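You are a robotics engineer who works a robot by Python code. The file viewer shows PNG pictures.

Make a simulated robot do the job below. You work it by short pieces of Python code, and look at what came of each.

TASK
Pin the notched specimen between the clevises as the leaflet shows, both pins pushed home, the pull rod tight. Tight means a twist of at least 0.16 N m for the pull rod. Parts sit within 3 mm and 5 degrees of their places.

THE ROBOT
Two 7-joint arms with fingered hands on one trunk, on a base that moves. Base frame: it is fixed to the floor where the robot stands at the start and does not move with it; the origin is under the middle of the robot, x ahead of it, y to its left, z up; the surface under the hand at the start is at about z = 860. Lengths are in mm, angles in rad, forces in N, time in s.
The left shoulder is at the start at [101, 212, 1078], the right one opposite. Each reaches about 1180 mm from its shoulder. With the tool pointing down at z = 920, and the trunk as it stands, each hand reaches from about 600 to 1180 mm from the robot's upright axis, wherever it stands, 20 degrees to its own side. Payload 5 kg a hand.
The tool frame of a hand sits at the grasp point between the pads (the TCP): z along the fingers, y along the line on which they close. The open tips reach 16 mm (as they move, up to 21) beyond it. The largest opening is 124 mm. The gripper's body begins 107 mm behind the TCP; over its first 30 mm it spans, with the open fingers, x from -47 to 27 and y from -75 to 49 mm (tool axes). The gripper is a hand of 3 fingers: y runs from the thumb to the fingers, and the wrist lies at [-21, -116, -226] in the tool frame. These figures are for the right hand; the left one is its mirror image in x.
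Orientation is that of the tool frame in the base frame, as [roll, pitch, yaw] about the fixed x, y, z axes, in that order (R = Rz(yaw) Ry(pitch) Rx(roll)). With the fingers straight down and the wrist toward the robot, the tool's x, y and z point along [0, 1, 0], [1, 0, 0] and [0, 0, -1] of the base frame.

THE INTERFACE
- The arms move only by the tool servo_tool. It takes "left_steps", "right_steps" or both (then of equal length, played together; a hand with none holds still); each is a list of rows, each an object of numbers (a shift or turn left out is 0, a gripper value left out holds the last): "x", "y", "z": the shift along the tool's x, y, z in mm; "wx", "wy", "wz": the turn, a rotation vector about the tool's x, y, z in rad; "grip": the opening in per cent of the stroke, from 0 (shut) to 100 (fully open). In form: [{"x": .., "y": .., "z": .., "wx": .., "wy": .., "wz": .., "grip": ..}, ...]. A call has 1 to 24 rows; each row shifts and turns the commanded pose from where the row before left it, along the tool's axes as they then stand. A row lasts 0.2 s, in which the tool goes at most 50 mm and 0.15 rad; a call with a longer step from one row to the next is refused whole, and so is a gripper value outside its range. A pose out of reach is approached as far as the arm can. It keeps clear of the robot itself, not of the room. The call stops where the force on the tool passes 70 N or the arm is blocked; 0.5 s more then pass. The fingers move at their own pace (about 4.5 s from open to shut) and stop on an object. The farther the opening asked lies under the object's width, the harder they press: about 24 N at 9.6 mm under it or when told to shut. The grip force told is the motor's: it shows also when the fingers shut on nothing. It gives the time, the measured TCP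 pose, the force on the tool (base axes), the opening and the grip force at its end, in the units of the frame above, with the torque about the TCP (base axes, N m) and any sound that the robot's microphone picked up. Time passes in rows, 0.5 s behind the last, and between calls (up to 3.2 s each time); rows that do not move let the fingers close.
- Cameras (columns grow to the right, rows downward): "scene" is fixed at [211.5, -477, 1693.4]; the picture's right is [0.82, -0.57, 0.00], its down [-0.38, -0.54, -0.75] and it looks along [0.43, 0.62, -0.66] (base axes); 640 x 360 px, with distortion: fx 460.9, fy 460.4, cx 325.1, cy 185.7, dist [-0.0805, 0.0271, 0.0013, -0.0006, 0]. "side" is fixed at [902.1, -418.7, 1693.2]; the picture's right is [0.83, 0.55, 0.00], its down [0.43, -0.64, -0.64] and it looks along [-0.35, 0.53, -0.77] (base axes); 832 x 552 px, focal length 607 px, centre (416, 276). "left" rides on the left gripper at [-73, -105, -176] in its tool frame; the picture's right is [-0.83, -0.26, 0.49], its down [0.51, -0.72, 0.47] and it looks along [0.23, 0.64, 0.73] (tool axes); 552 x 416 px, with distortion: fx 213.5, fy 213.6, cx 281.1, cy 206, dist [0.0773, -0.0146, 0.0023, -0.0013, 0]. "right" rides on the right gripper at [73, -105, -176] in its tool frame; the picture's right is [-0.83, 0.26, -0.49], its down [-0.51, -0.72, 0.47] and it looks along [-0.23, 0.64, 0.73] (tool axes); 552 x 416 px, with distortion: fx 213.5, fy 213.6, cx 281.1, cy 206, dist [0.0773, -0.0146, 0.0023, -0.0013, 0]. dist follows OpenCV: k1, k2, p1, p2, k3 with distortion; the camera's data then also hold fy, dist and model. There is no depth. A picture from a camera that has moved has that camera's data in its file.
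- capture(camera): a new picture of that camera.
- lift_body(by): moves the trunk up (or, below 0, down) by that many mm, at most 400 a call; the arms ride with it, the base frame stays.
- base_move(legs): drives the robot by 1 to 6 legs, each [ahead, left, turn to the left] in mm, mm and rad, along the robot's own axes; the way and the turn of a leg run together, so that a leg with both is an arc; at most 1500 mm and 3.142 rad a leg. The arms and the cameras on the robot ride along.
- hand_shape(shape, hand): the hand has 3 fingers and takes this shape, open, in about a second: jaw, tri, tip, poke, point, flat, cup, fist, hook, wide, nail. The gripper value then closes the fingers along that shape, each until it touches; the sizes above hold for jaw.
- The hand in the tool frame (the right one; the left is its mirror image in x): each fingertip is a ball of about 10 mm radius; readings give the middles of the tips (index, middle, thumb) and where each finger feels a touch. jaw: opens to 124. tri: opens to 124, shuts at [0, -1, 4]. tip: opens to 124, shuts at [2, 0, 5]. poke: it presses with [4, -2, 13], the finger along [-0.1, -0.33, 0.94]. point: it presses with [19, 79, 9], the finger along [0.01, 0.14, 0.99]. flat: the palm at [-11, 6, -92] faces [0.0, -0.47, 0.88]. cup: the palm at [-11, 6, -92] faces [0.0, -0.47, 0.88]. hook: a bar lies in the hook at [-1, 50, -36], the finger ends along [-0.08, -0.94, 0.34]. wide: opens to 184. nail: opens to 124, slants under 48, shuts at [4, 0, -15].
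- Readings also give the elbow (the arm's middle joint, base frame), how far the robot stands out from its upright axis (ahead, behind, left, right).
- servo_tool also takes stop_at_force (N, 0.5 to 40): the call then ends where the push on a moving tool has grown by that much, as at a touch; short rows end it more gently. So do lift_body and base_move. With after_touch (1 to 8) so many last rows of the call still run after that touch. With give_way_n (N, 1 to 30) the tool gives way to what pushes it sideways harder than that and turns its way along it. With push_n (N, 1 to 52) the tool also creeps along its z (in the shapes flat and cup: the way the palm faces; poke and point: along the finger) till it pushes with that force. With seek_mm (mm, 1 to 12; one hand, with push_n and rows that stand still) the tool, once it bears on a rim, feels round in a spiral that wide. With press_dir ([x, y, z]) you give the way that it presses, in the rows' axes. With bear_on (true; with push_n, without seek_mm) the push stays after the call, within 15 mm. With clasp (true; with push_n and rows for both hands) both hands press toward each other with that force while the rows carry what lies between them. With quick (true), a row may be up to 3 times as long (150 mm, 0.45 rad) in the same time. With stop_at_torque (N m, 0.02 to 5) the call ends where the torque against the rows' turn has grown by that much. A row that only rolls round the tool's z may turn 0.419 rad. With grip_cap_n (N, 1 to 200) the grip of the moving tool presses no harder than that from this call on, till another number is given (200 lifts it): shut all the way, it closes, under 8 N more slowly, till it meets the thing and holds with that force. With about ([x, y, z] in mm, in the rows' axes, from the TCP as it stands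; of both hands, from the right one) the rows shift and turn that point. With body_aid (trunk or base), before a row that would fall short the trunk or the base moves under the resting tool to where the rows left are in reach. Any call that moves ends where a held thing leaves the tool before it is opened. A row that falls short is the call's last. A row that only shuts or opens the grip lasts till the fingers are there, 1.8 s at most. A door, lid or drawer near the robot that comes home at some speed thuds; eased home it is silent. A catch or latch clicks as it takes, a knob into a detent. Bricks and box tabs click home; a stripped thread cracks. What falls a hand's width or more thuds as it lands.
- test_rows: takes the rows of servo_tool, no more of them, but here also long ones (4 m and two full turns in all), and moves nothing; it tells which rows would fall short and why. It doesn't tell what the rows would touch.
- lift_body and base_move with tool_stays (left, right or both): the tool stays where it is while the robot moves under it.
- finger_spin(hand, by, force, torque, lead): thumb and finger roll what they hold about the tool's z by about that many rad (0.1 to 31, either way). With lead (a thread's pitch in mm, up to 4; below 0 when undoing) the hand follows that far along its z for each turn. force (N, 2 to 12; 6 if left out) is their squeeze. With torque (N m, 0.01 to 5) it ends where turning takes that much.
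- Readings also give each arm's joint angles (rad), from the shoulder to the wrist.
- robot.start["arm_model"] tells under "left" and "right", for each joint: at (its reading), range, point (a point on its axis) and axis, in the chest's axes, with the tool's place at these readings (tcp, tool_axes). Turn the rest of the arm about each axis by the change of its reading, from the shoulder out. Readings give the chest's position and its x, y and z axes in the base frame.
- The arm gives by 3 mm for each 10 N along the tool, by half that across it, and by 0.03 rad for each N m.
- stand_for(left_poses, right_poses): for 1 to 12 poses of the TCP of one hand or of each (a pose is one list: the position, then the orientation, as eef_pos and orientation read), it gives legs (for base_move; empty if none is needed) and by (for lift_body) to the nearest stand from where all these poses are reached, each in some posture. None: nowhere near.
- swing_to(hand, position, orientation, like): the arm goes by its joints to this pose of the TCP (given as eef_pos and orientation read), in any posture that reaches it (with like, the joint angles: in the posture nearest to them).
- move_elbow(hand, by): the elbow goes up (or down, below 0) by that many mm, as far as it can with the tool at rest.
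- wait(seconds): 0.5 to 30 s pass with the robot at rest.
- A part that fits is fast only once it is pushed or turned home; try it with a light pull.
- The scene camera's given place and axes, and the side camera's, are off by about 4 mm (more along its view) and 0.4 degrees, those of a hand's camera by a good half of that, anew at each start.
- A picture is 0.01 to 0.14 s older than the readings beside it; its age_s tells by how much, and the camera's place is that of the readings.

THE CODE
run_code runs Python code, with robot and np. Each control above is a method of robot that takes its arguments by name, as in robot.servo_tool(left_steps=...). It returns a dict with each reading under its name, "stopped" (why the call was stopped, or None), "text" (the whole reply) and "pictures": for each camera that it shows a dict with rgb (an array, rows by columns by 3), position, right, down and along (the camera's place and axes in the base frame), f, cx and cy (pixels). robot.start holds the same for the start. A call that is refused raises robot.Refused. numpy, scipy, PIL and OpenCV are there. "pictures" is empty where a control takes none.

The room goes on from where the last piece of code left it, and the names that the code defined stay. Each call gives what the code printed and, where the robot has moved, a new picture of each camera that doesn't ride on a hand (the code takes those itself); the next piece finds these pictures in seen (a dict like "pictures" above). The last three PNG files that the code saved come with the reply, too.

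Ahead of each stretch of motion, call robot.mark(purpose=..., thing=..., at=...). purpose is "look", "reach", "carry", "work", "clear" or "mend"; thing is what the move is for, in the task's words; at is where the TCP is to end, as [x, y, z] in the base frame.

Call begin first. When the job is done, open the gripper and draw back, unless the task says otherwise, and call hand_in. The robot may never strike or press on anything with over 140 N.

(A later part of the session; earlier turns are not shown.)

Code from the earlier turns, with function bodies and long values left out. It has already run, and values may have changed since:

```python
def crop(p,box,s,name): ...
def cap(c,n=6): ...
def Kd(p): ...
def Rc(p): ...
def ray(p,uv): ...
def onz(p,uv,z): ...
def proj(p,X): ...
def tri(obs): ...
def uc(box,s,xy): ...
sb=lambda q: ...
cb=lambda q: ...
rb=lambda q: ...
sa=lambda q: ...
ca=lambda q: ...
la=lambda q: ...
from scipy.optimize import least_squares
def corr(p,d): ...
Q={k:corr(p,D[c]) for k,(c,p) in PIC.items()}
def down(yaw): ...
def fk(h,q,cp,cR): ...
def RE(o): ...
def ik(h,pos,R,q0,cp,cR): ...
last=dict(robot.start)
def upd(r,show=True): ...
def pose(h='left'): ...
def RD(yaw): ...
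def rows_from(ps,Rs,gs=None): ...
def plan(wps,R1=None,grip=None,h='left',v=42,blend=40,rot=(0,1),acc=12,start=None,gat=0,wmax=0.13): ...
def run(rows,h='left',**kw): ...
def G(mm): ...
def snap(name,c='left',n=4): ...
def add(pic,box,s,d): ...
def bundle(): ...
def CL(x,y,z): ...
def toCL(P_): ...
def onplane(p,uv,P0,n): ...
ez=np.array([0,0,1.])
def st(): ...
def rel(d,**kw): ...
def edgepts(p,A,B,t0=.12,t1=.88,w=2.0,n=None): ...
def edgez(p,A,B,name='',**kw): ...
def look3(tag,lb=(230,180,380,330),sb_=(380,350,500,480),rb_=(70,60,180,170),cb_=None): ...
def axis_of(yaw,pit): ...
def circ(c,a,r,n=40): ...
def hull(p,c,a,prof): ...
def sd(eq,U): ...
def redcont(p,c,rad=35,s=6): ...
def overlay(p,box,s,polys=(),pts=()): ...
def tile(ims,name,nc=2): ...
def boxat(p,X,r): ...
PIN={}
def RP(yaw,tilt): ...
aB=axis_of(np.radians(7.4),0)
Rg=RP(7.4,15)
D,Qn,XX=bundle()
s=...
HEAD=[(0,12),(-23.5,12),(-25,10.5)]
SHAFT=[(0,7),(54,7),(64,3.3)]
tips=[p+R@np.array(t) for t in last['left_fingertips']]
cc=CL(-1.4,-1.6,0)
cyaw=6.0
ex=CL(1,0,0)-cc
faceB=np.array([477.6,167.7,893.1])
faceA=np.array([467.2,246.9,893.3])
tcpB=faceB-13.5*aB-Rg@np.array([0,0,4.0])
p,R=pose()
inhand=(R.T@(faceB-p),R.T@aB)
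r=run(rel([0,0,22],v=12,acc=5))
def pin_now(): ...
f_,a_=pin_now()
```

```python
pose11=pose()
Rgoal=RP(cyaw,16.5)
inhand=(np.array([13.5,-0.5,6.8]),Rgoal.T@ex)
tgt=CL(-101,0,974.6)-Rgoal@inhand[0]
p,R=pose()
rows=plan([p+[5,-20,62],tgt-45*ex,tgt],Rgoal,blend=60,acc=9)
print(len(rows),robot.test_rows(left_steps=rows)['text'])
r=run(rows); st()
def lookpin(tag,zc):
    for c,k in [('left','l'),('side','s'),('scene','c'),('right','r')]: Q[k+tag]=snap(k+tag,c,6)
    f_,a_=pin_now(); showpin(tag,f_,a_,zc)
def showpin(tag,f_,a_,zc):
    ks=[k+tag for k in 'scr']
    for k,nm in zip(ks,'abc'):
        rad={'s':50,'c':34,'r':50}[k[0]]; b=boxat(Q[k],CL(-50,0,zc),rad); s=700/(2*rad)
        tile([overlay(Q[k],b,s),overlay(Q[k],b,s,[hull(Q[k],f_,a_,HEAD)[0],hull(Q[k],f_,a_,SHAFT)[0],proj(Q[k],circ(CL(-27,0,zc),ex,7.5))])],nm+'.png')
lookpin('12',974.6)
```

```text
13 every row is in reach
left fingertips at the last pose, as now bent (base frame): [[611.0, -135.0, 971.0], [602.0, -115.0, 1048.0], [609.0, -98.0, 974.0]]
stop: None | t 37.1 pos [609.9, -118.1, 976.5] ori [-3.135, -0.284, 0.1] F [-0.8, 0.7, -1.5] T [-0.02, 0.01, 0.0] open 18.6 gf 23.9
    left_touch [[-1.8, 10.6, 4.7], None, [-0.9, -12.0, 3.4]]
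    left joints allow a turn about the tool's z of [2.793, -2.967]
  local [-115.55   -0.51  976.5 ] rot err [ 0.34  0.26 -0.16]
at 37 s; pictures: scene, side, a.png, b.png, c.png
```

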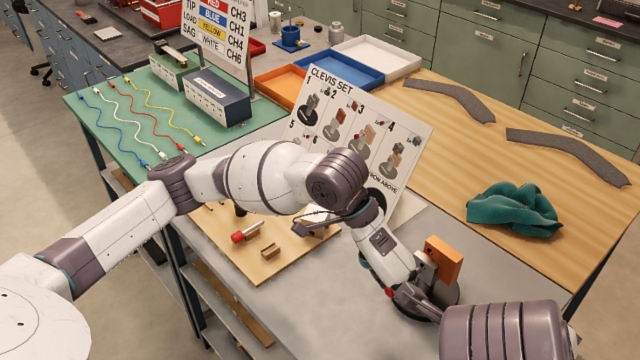

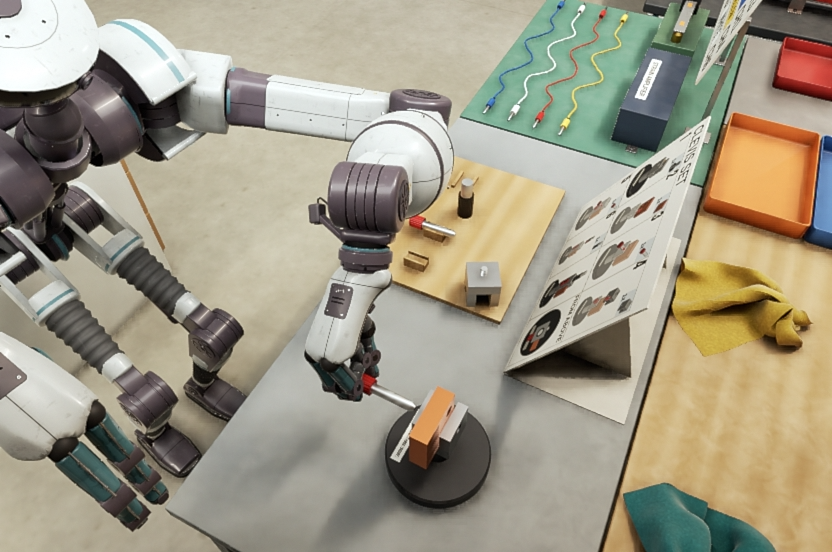

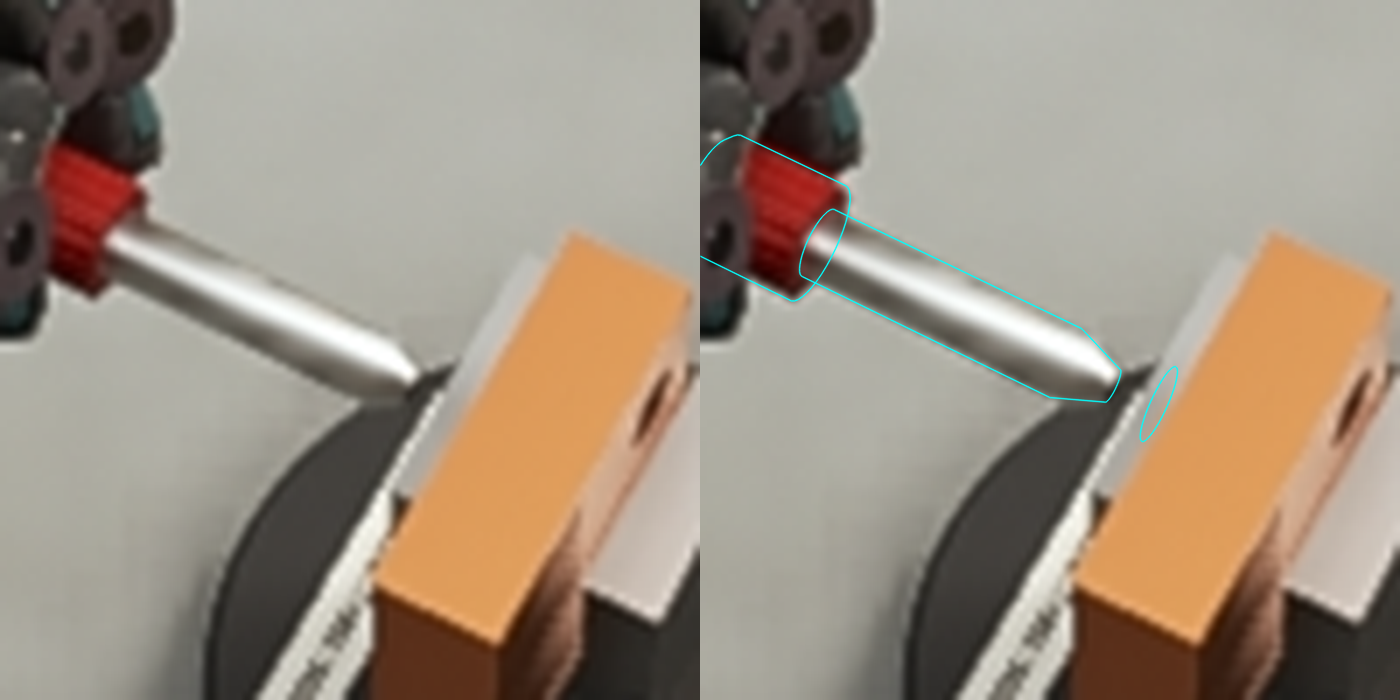

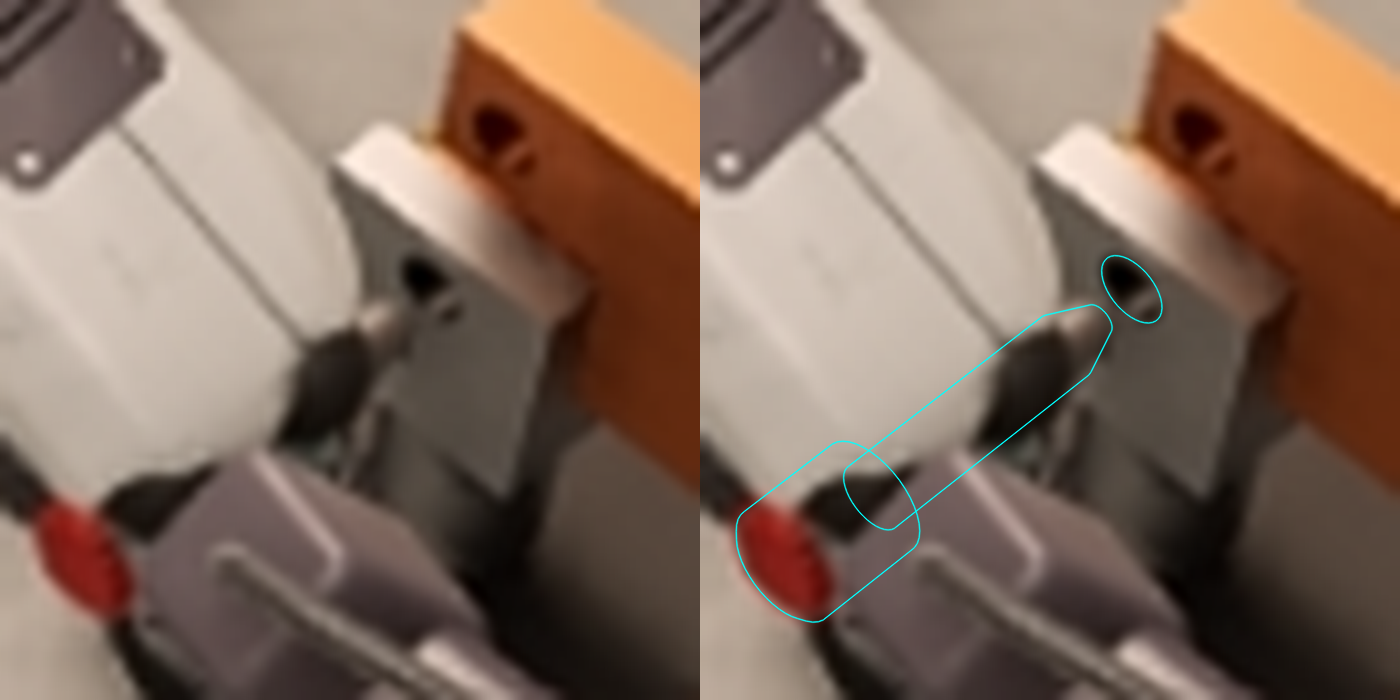

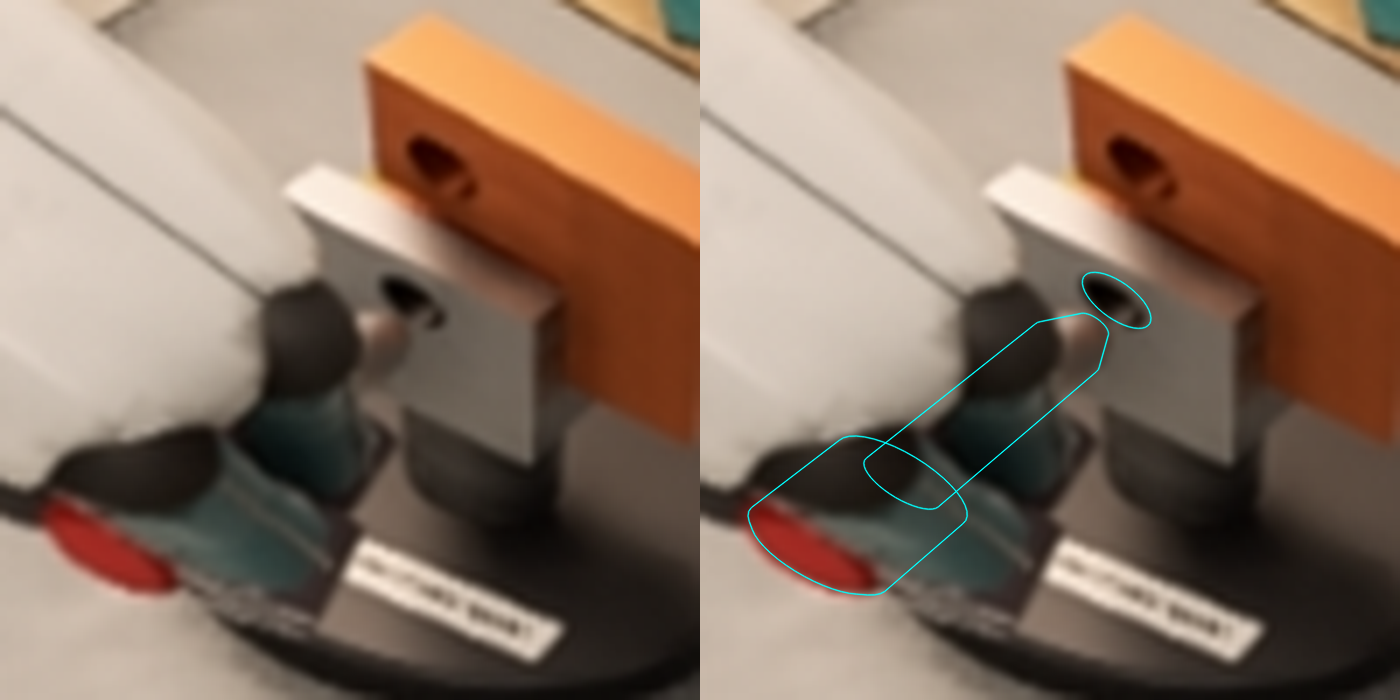

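```python
f_,a_=pin_now(); print(toCL(f_),toCL(f_+64*a_))
p,R=pose()
robot.mark(purpose='work',thing='lower pin',at=(p+74*ex+[0,0,1.2]).tolist())
r=run(plan([p+7*ex+1.2*ez,p+68*ex+1.2*ez],v=4.5,acc=2.5,blend=3),stop_at_force=6); st()
lookpin('13',974.6)
```

```text
[-100.685   -0.034  973.758] [-36.686  -0.216 973.504]
stop: None | t 41.0 pos [677.2, -109.7, 978.0] ori [-3.135, -0.286, 0.1] F [-0.5, -1.4, -1.2] T [0.0, 0.02, -0.03] open 18.6 gf 23.9
    left_touch [[-2.0, 12.4, 4.9], None, [-1.5, -11.8, 3.1]]
    left joints allow a turn about the tool's z of [2.618, -3.142]
  local [-47.74   0.81 978.  ] rot err [ 0.35  0.15 -0.16]
at 41 s; pictures: scene, side, a.png, b.png, c.png
```

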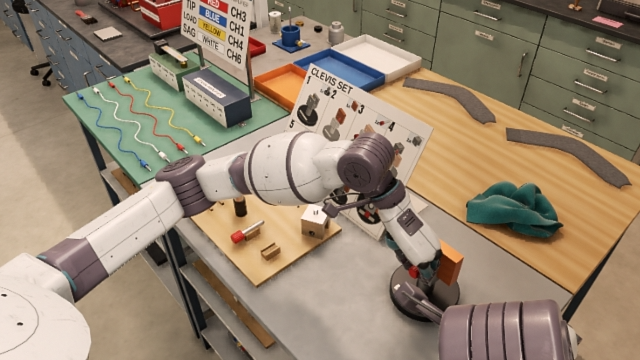

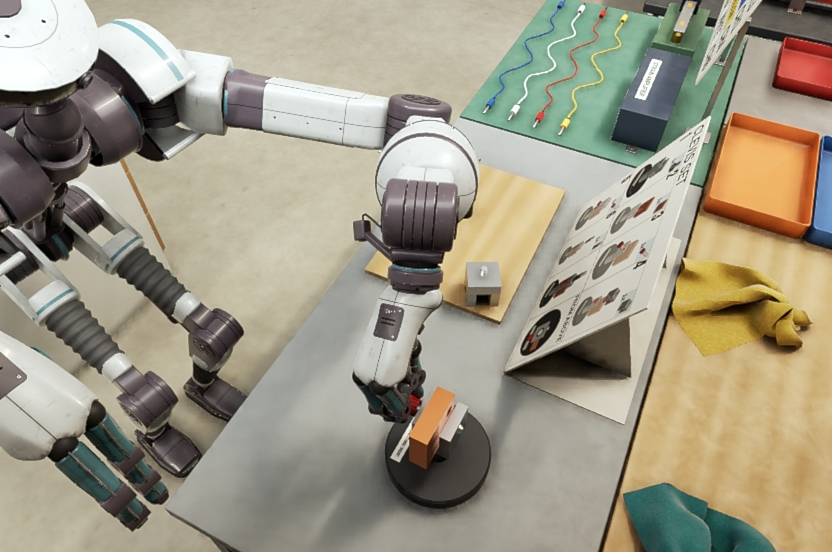

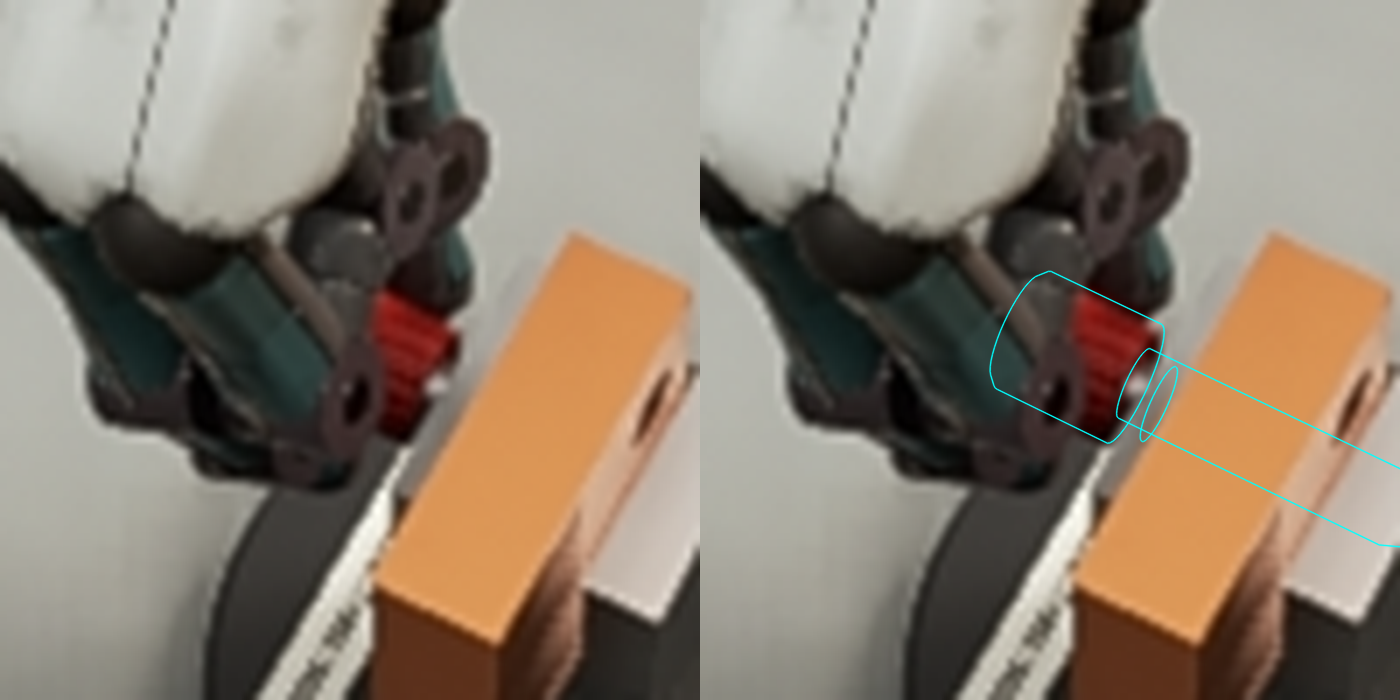

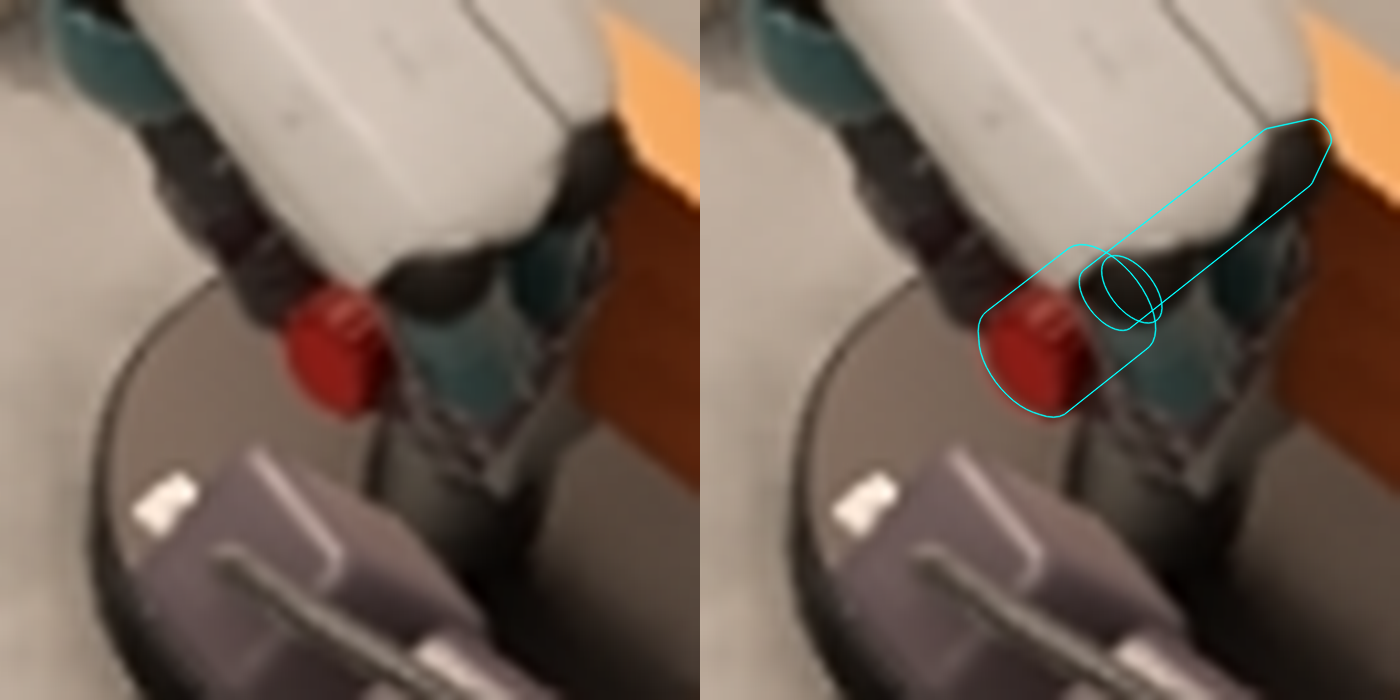

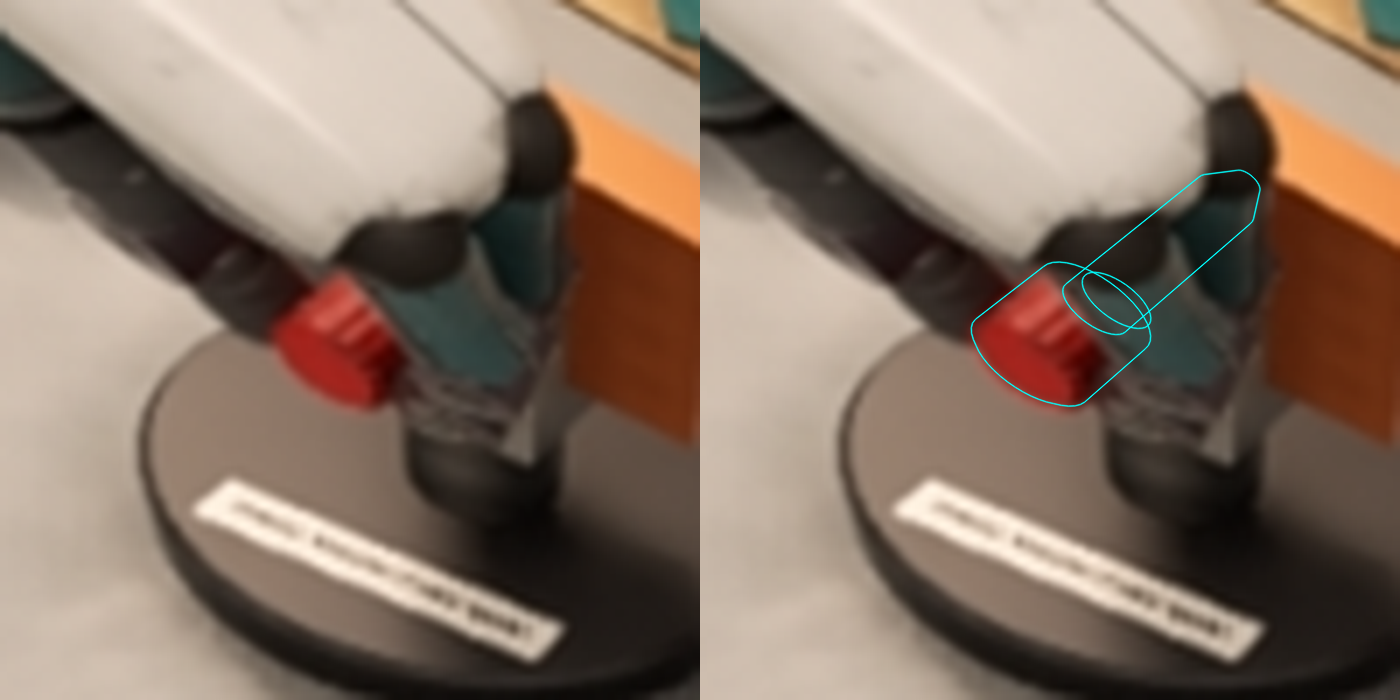

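```python
r=run(rel([9.5,0,0],v=1.5,acc=1.5)+[{},{}],stop_at_force=10); st()
lookpin('14',974.6); f_,a_=pin_now(); print(toCL(f_))
```

```text
stop: None | t 43.0 pos [684.6, -110.5, 978.5] ori [-3.135, -0.284, 0.098] F [-8.9, -1.2, -1.5] T [0.02, 0.05, -0.07] open 18.7 gf 24.0
    left_mean force [-8.23, 0.05, -1.67]
    left_touch [[-3.7, 10.8, 5.3], None, [-1.5, -12.1, 2.5]]
    right_mean force [0.14, -0.04, -0.29]
    left joints allow a turn about the tool's z of [2.618, -3.142]
  local [-40.47  -0.76 978.5 ] rot err [ 0.34  0.26 -0.28]
[-25.599  -0.313 975.758]
at 43 s; pictures: scene, side, a.png, b.png, c.png
```

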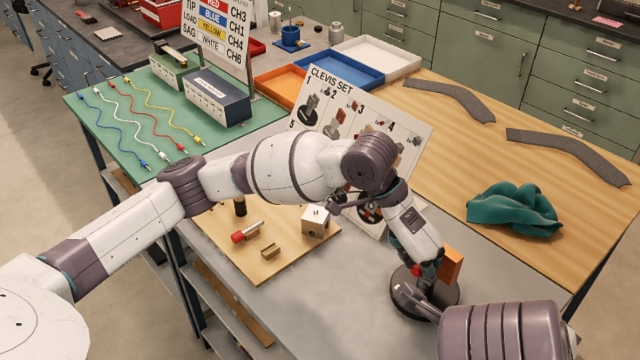

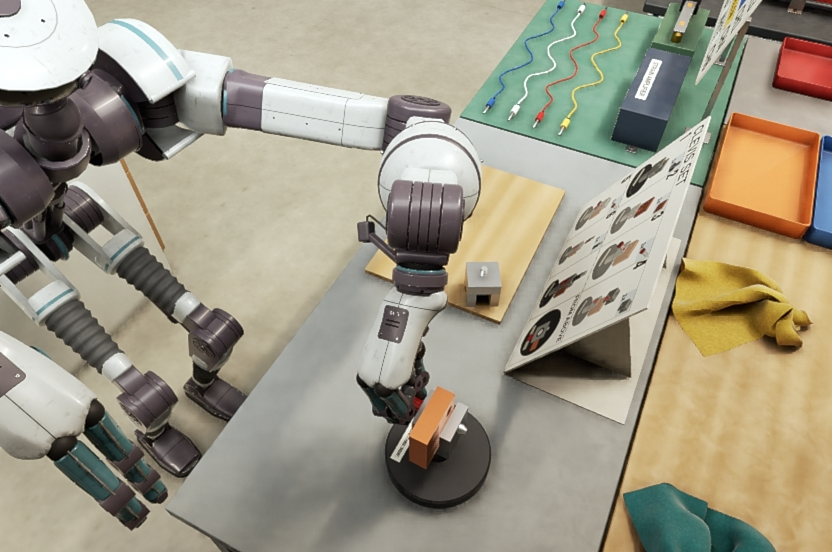

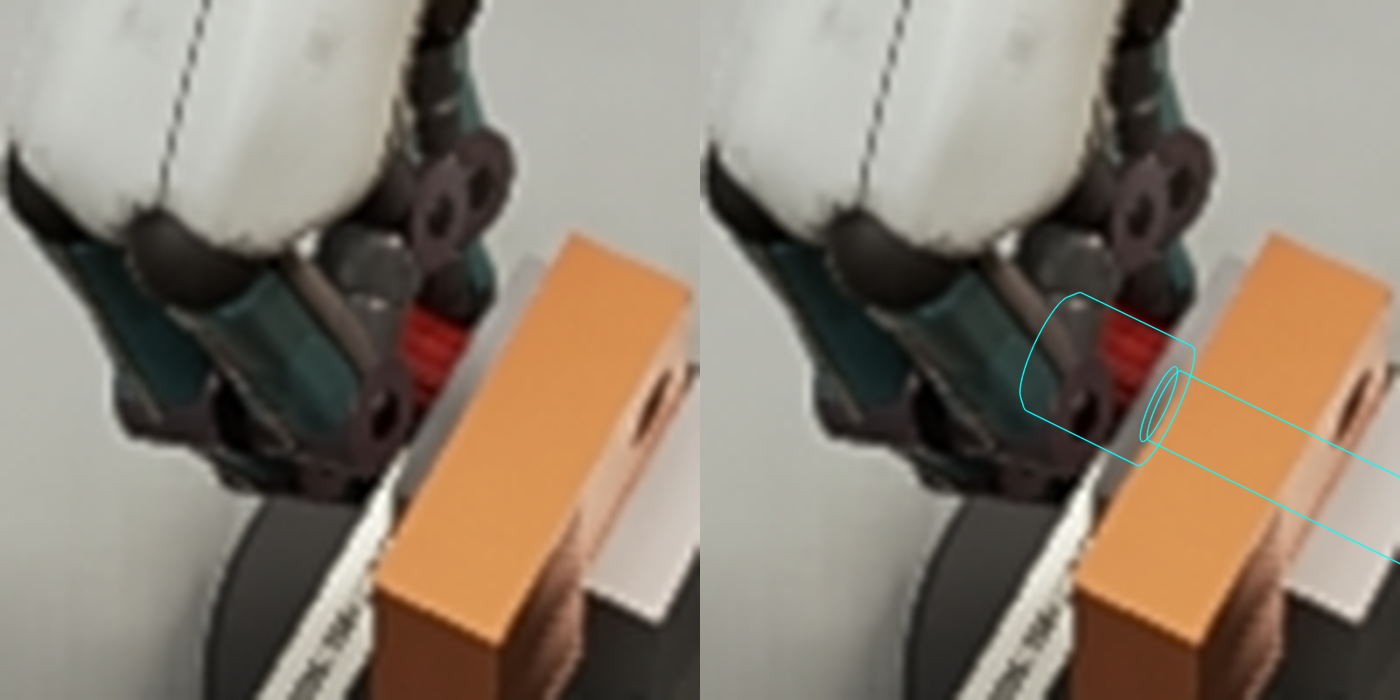

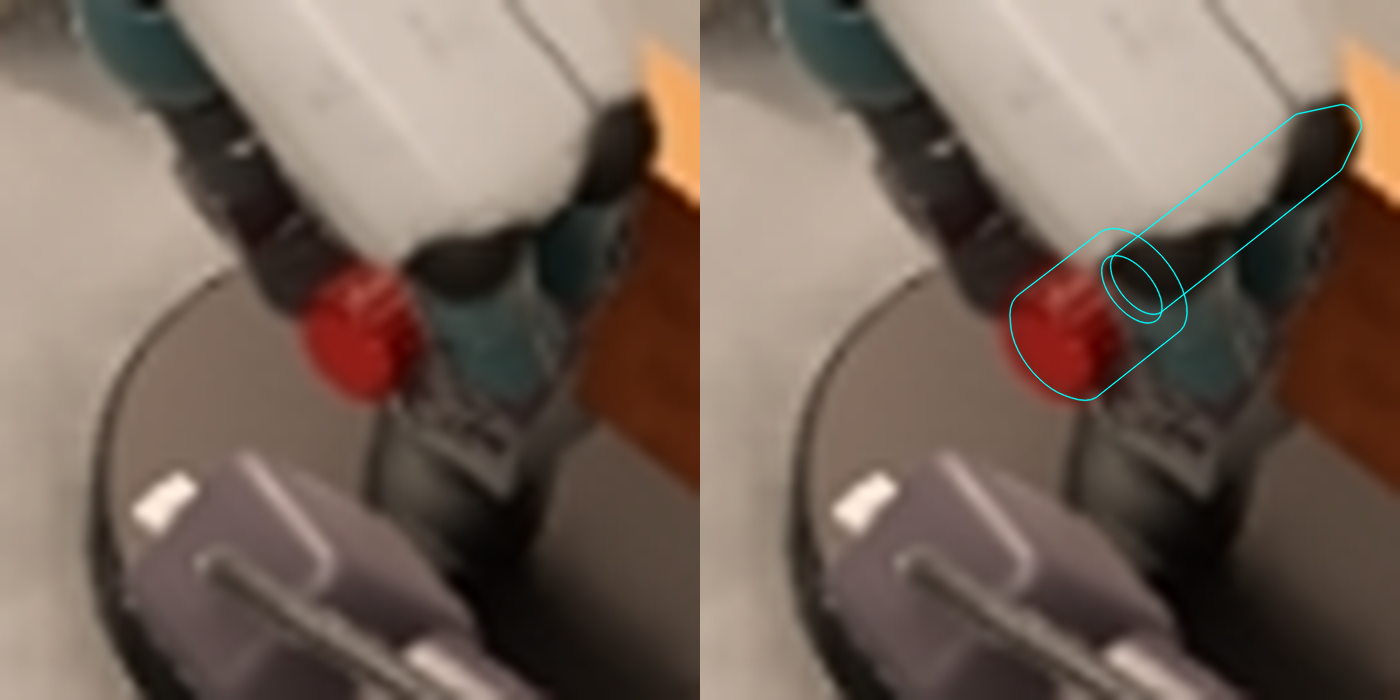

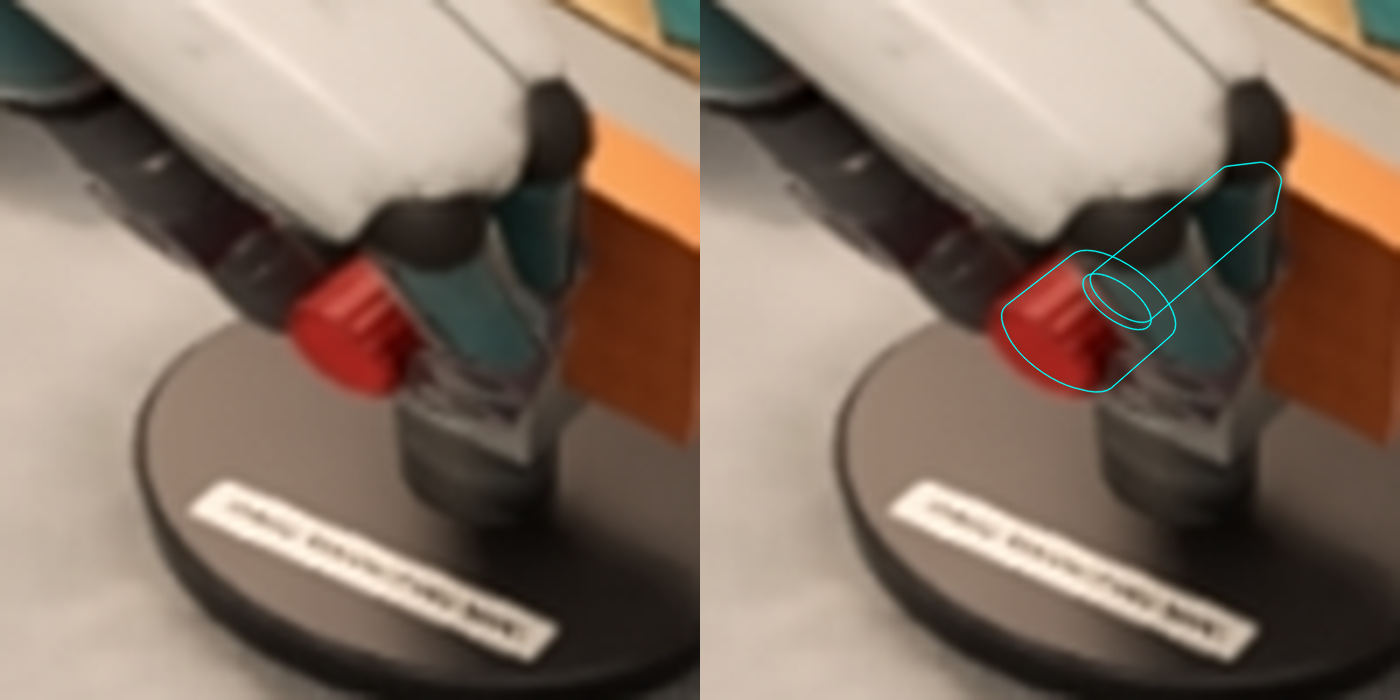

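```python
print(r['text'][-600:])
def showhome(tag,zs,ks='scrl'):
    ims=[]
    for k in ks:
        q=Q[k+tag]; rad={'s':24,'c':20,'r':26,'l':50}[k]; b=boxat(q,CL(25 if k=='s' else -40,0,np.mean(zs)),rad); s=600/(2*rad)
        ims.append(overlay(q,b,s,[hull(q,CL(-27,0,z),ex,pr)[0] for z in zs for pr in ([SHAFT] if k=='s' else [HEAD])]))
    tile(ims,'a.png')
showhome('14',[974.6])
```

```text
ght_torque: [-0.01, 0.0, -0.03]
right_opening: 123.4
right_finger_force: 0.1
right_shape: jaw
right_fingertips: [[9.2, 71.0, 3.9], [-15.9, 71.5, 3.9], [0.0, -72.2, 2.2]]
right_joint angles: [2.065, 0.956, -0.609, 2.042, -1.852, 1.988, -2.328]
right_elbow: [267.7, -689.0, 1061.3]
left joints allow a turn about the tool's z of: [2.618, -3.142]
trunk travel left (down, up): [-267.0, 296.0]
robot x, y, heading: [-125.4, -99.5, 0.001]
stands out: [836.0, 299.0, 521.0, 688.0]
chest position: [-43.5, -99.1, 1090.0]
chest axes: [[0.8038, 0.0018, -0.5949], [-0.0022, 1.0, 0.0], [0.5949, 0.0013, 0.8038]]
at 43 s; pictures: a.png
```

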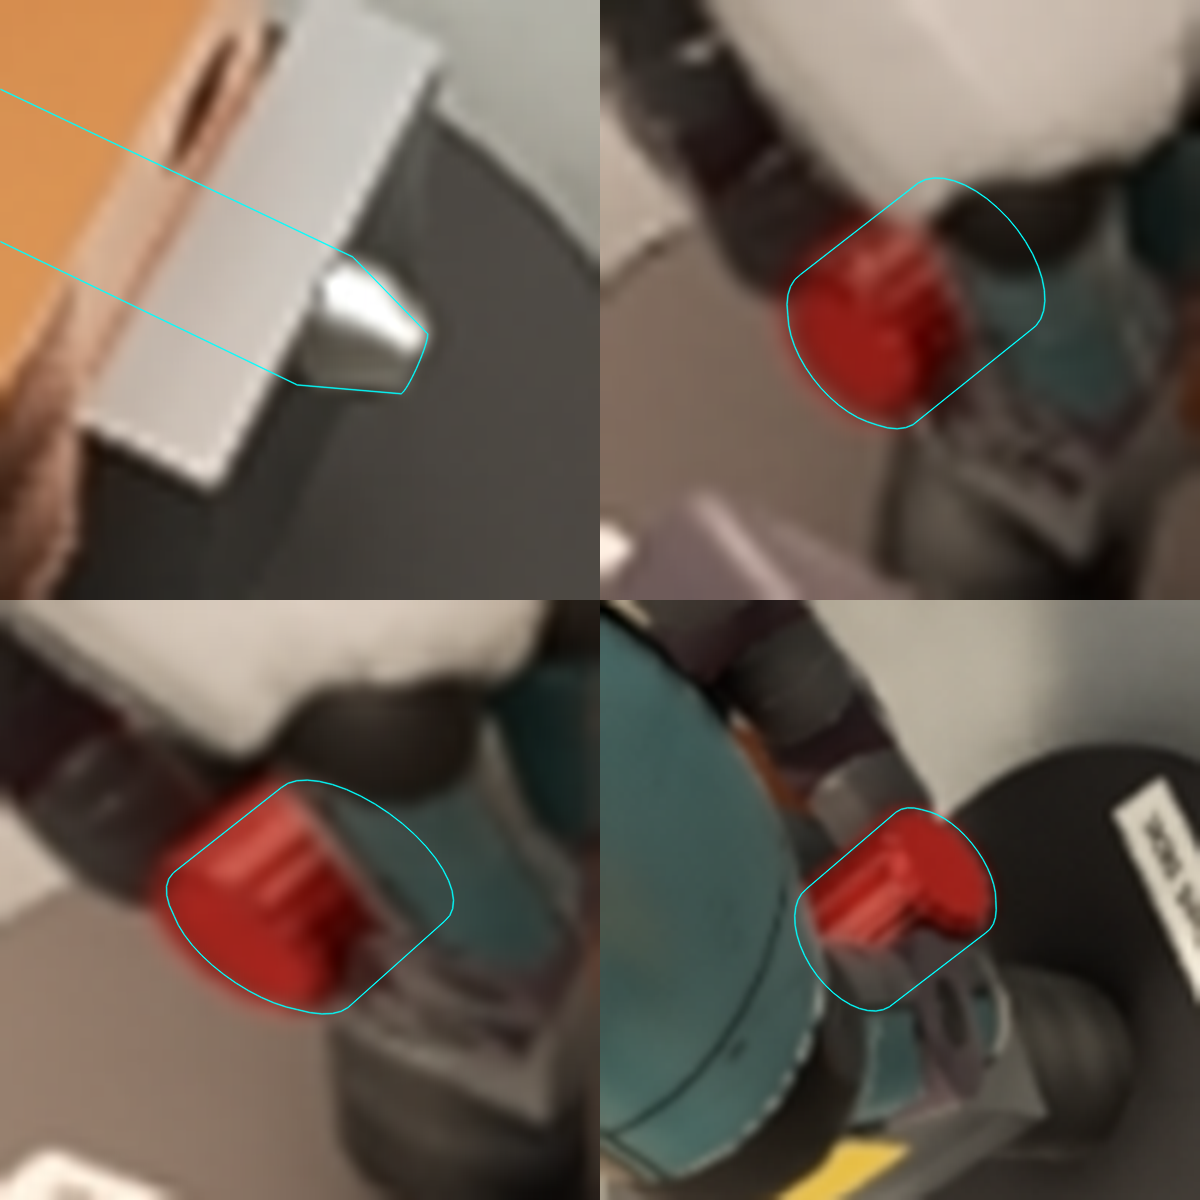

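```python
r=run(rel([-5,0,0],v=1.5,acc=1.5)+[{},{}],stop_at_force=13); st()
for c,k in [('left','l'),('side','s'),('scene','c'),('right','r')]: Q[k+'15']=snap(k+'15',c)
showhome('15',[974.6])
```

```text
stop: None | t 44.4 pos [684.3, -108.8, 978.6] ori [-3.135, -0.286, 0.1] F [0.2, -1.0, -0.6] T [-0.04, 0.02, -0.01] open 18.6 gf 24.0
    left_mean force [-0.11, -1.01, -1.44]
    left_touch [[-1.5, 11.9, 5.4], None, [-0.5, -11.1, 3.5]]
    right_mean force [-0.03, 0.48, -0.03]
    left joints allow a turn about the tool's z of [2.618, -3.142]
  local [-40.59   0.96 978.6 ] rot err [ 0.35  0.15 -0.16]
at 44 s; pictures: scene, side, a.png
```

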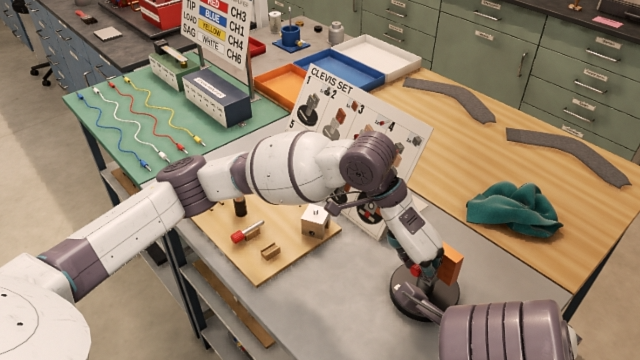

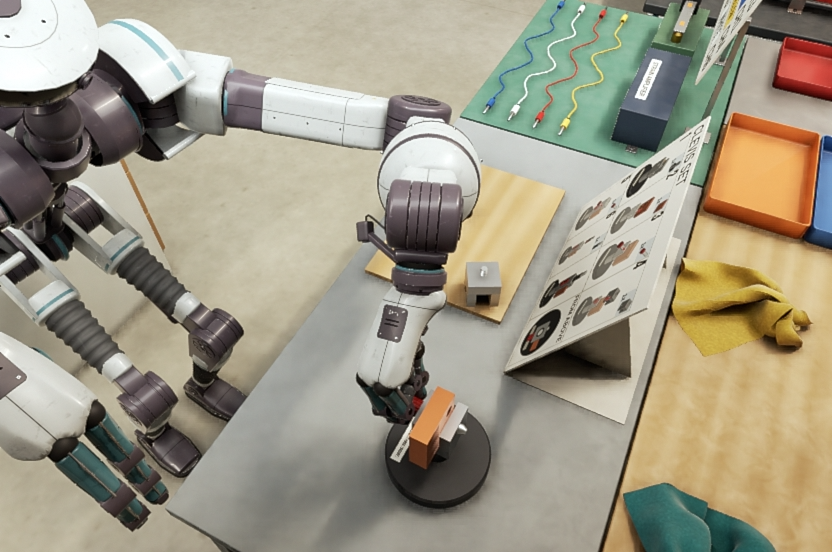

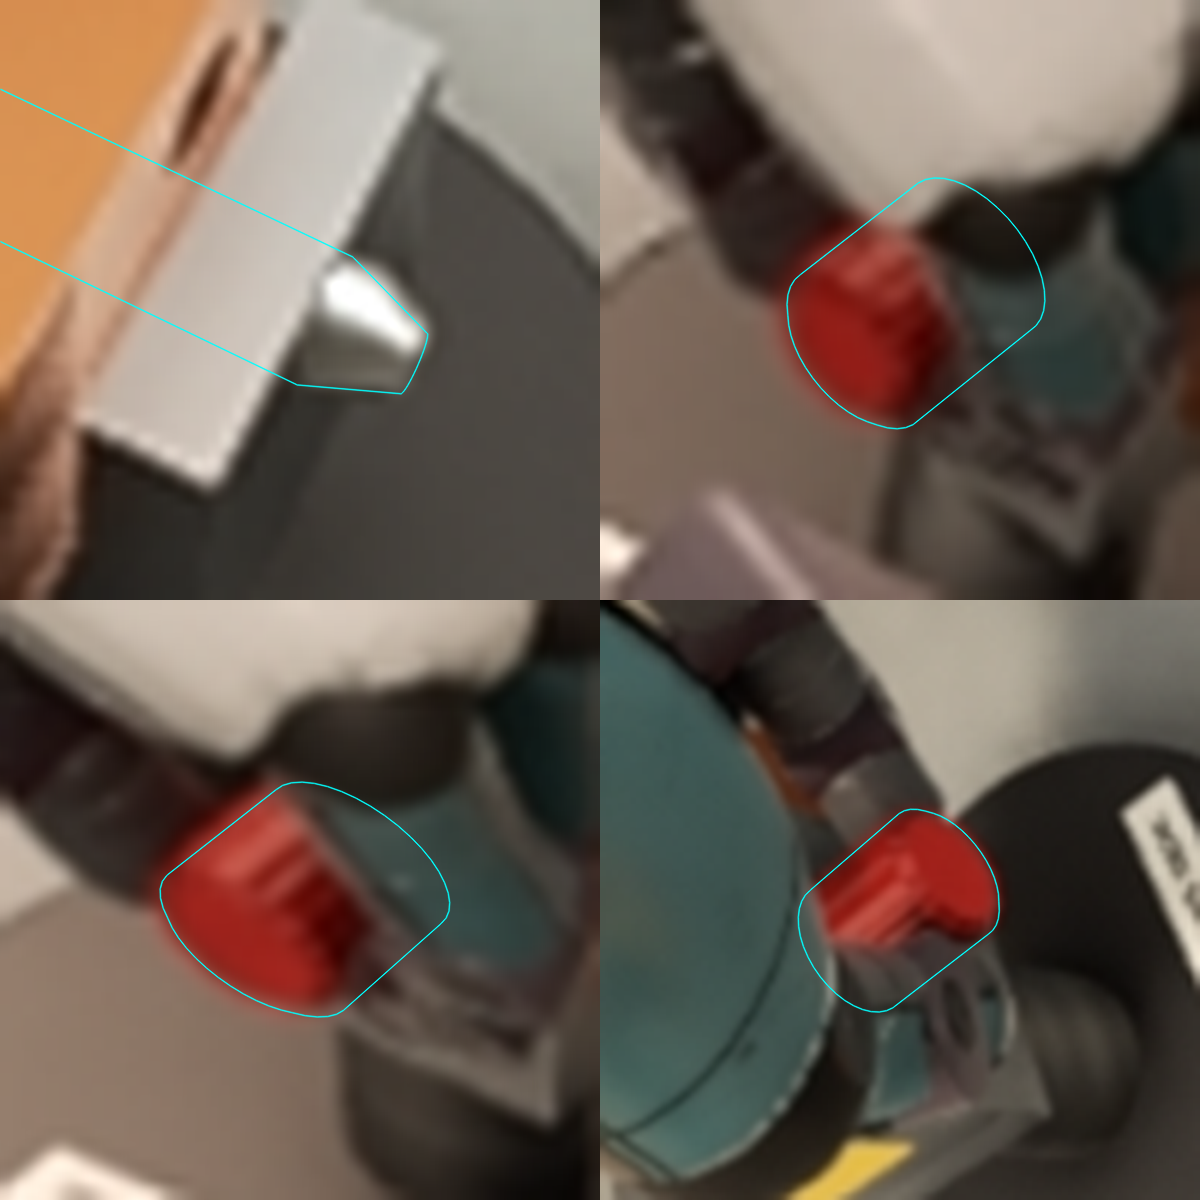

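```python
r=run(rel([-2,0,0],v=1,acc=1)+[{},{},{}],stop_at_force=5); st()
for c,k in [('left','l'),('side','s'),('scene','c'),('right','r')]: Q[k+'16']=snap(k+'16',c)
showhome('16',[974.6])
```

```text
stop: None | t 45.8 pos [681.2, -109.7, 978.2] ori [-3.135, -0.286, 0.1] F [0.0, -1.4, -0.7] T [0.02, 0.06, -0.04] open 18.6 gf 24.2
    left_mean force [0.26, -1.19, -1.03]
    left_touch [[-1.9, 12.2, 4.8], None, [-1.0, -11.3, 2.7]]
    right_mean force [-0.16, 0.15, -0.03]
    left joints allow a turn about the tool's z of [2.618, -3.142]
  local [-43.76   0.39 978.2 ] rot err [ 0.35  0.15 -0.16]
at 46 s; pictures: scene, side, a.png
```

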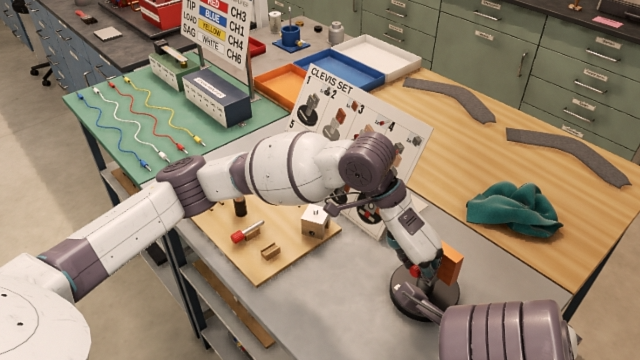

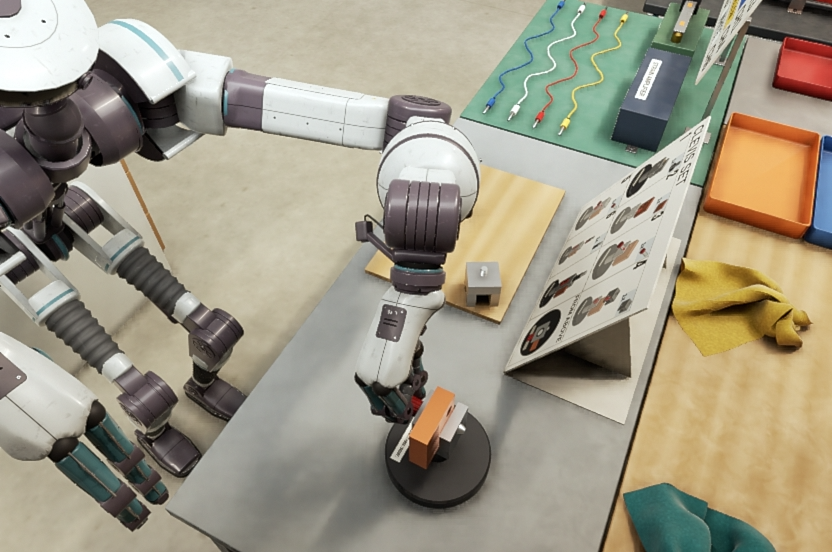

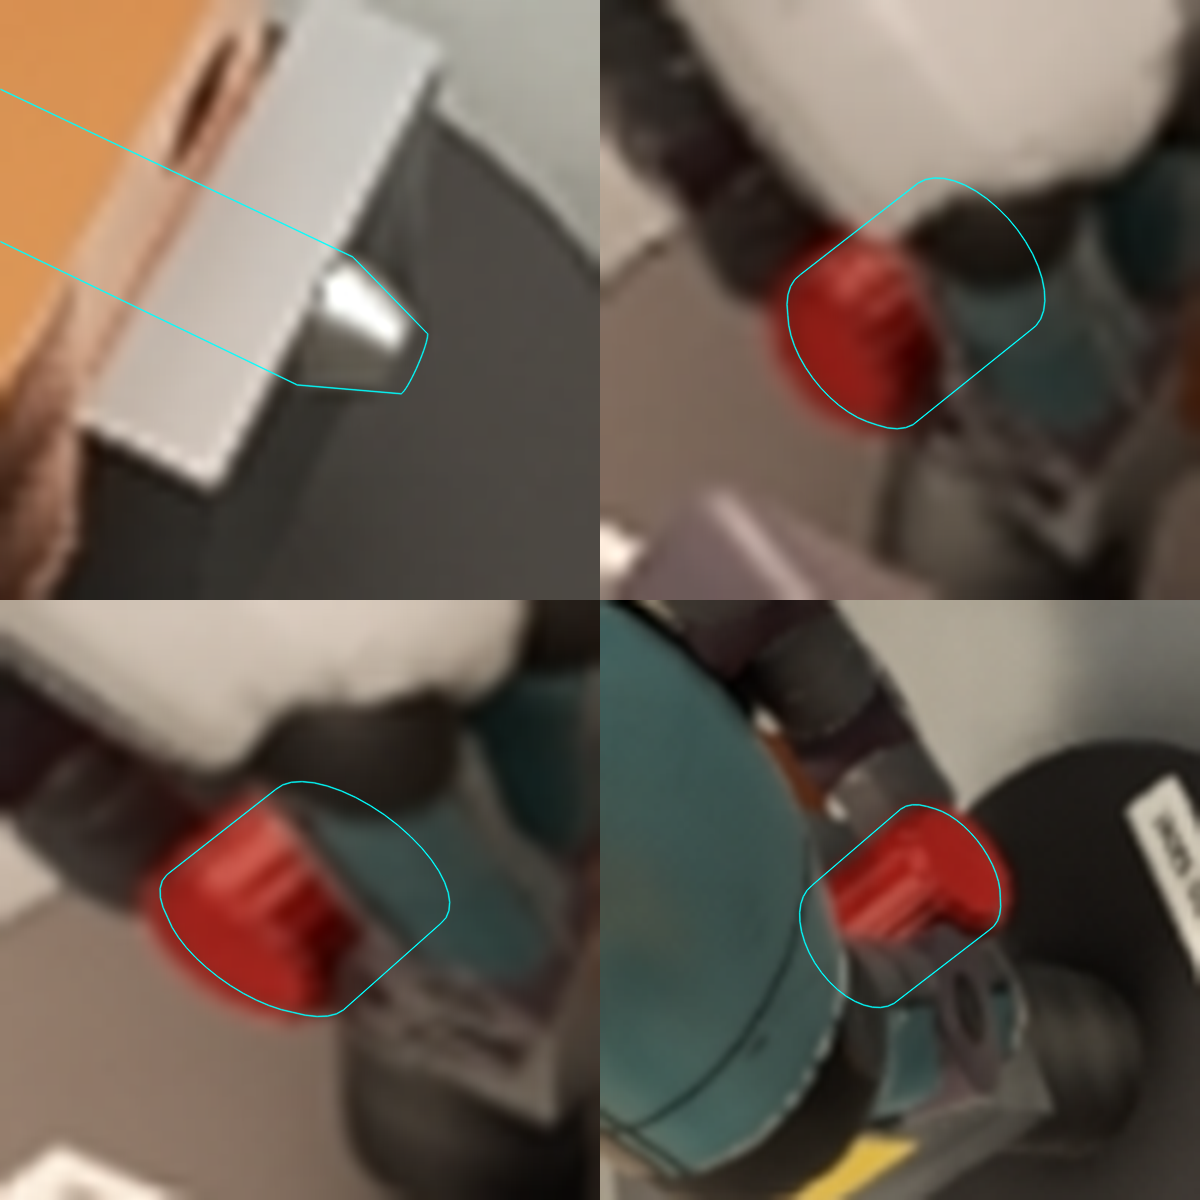

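```python
r=run(rel([11,0,0],v=2,acc=2)+[{},{}],stop_at_force=18); st()
for c,k in [('left','l'),('side','s'),('scene','c'),('right','r')]: Q[k+'17']=snap(k+'17',c)
showhome('17',[974.6]); print(r['left_fingertips'])
```

```text
stop: None | t 47.7 pos [686.0, -110.6, 978.6] ori [-3.134, -0.283, 0.096] F [-13.3, 0.3, -2.1] T [-0.01, 0.07, -0.1] open 19.3 gf 24.2
    left_mean force [-13.82, 0.3, -1.77]
    left_touch [[-3.0, 10.3, 5.0], None, [-3.2, -12.6, 3.1]]
    right_mean force [0.13, -0.47, -0.03]
    left joints allow a turn about the tool's z of [2.618, -3.142]
  local [-39.08  -1.   978.6 ] rot err [ 0.39  0.33 -0.38]
[[-2.8, 17.0, 5.3], [12.7, -2.9, -71.4], [-4.3, -19.9, 2.9]]
at 48 s; pictures: scene, side, a.png
```

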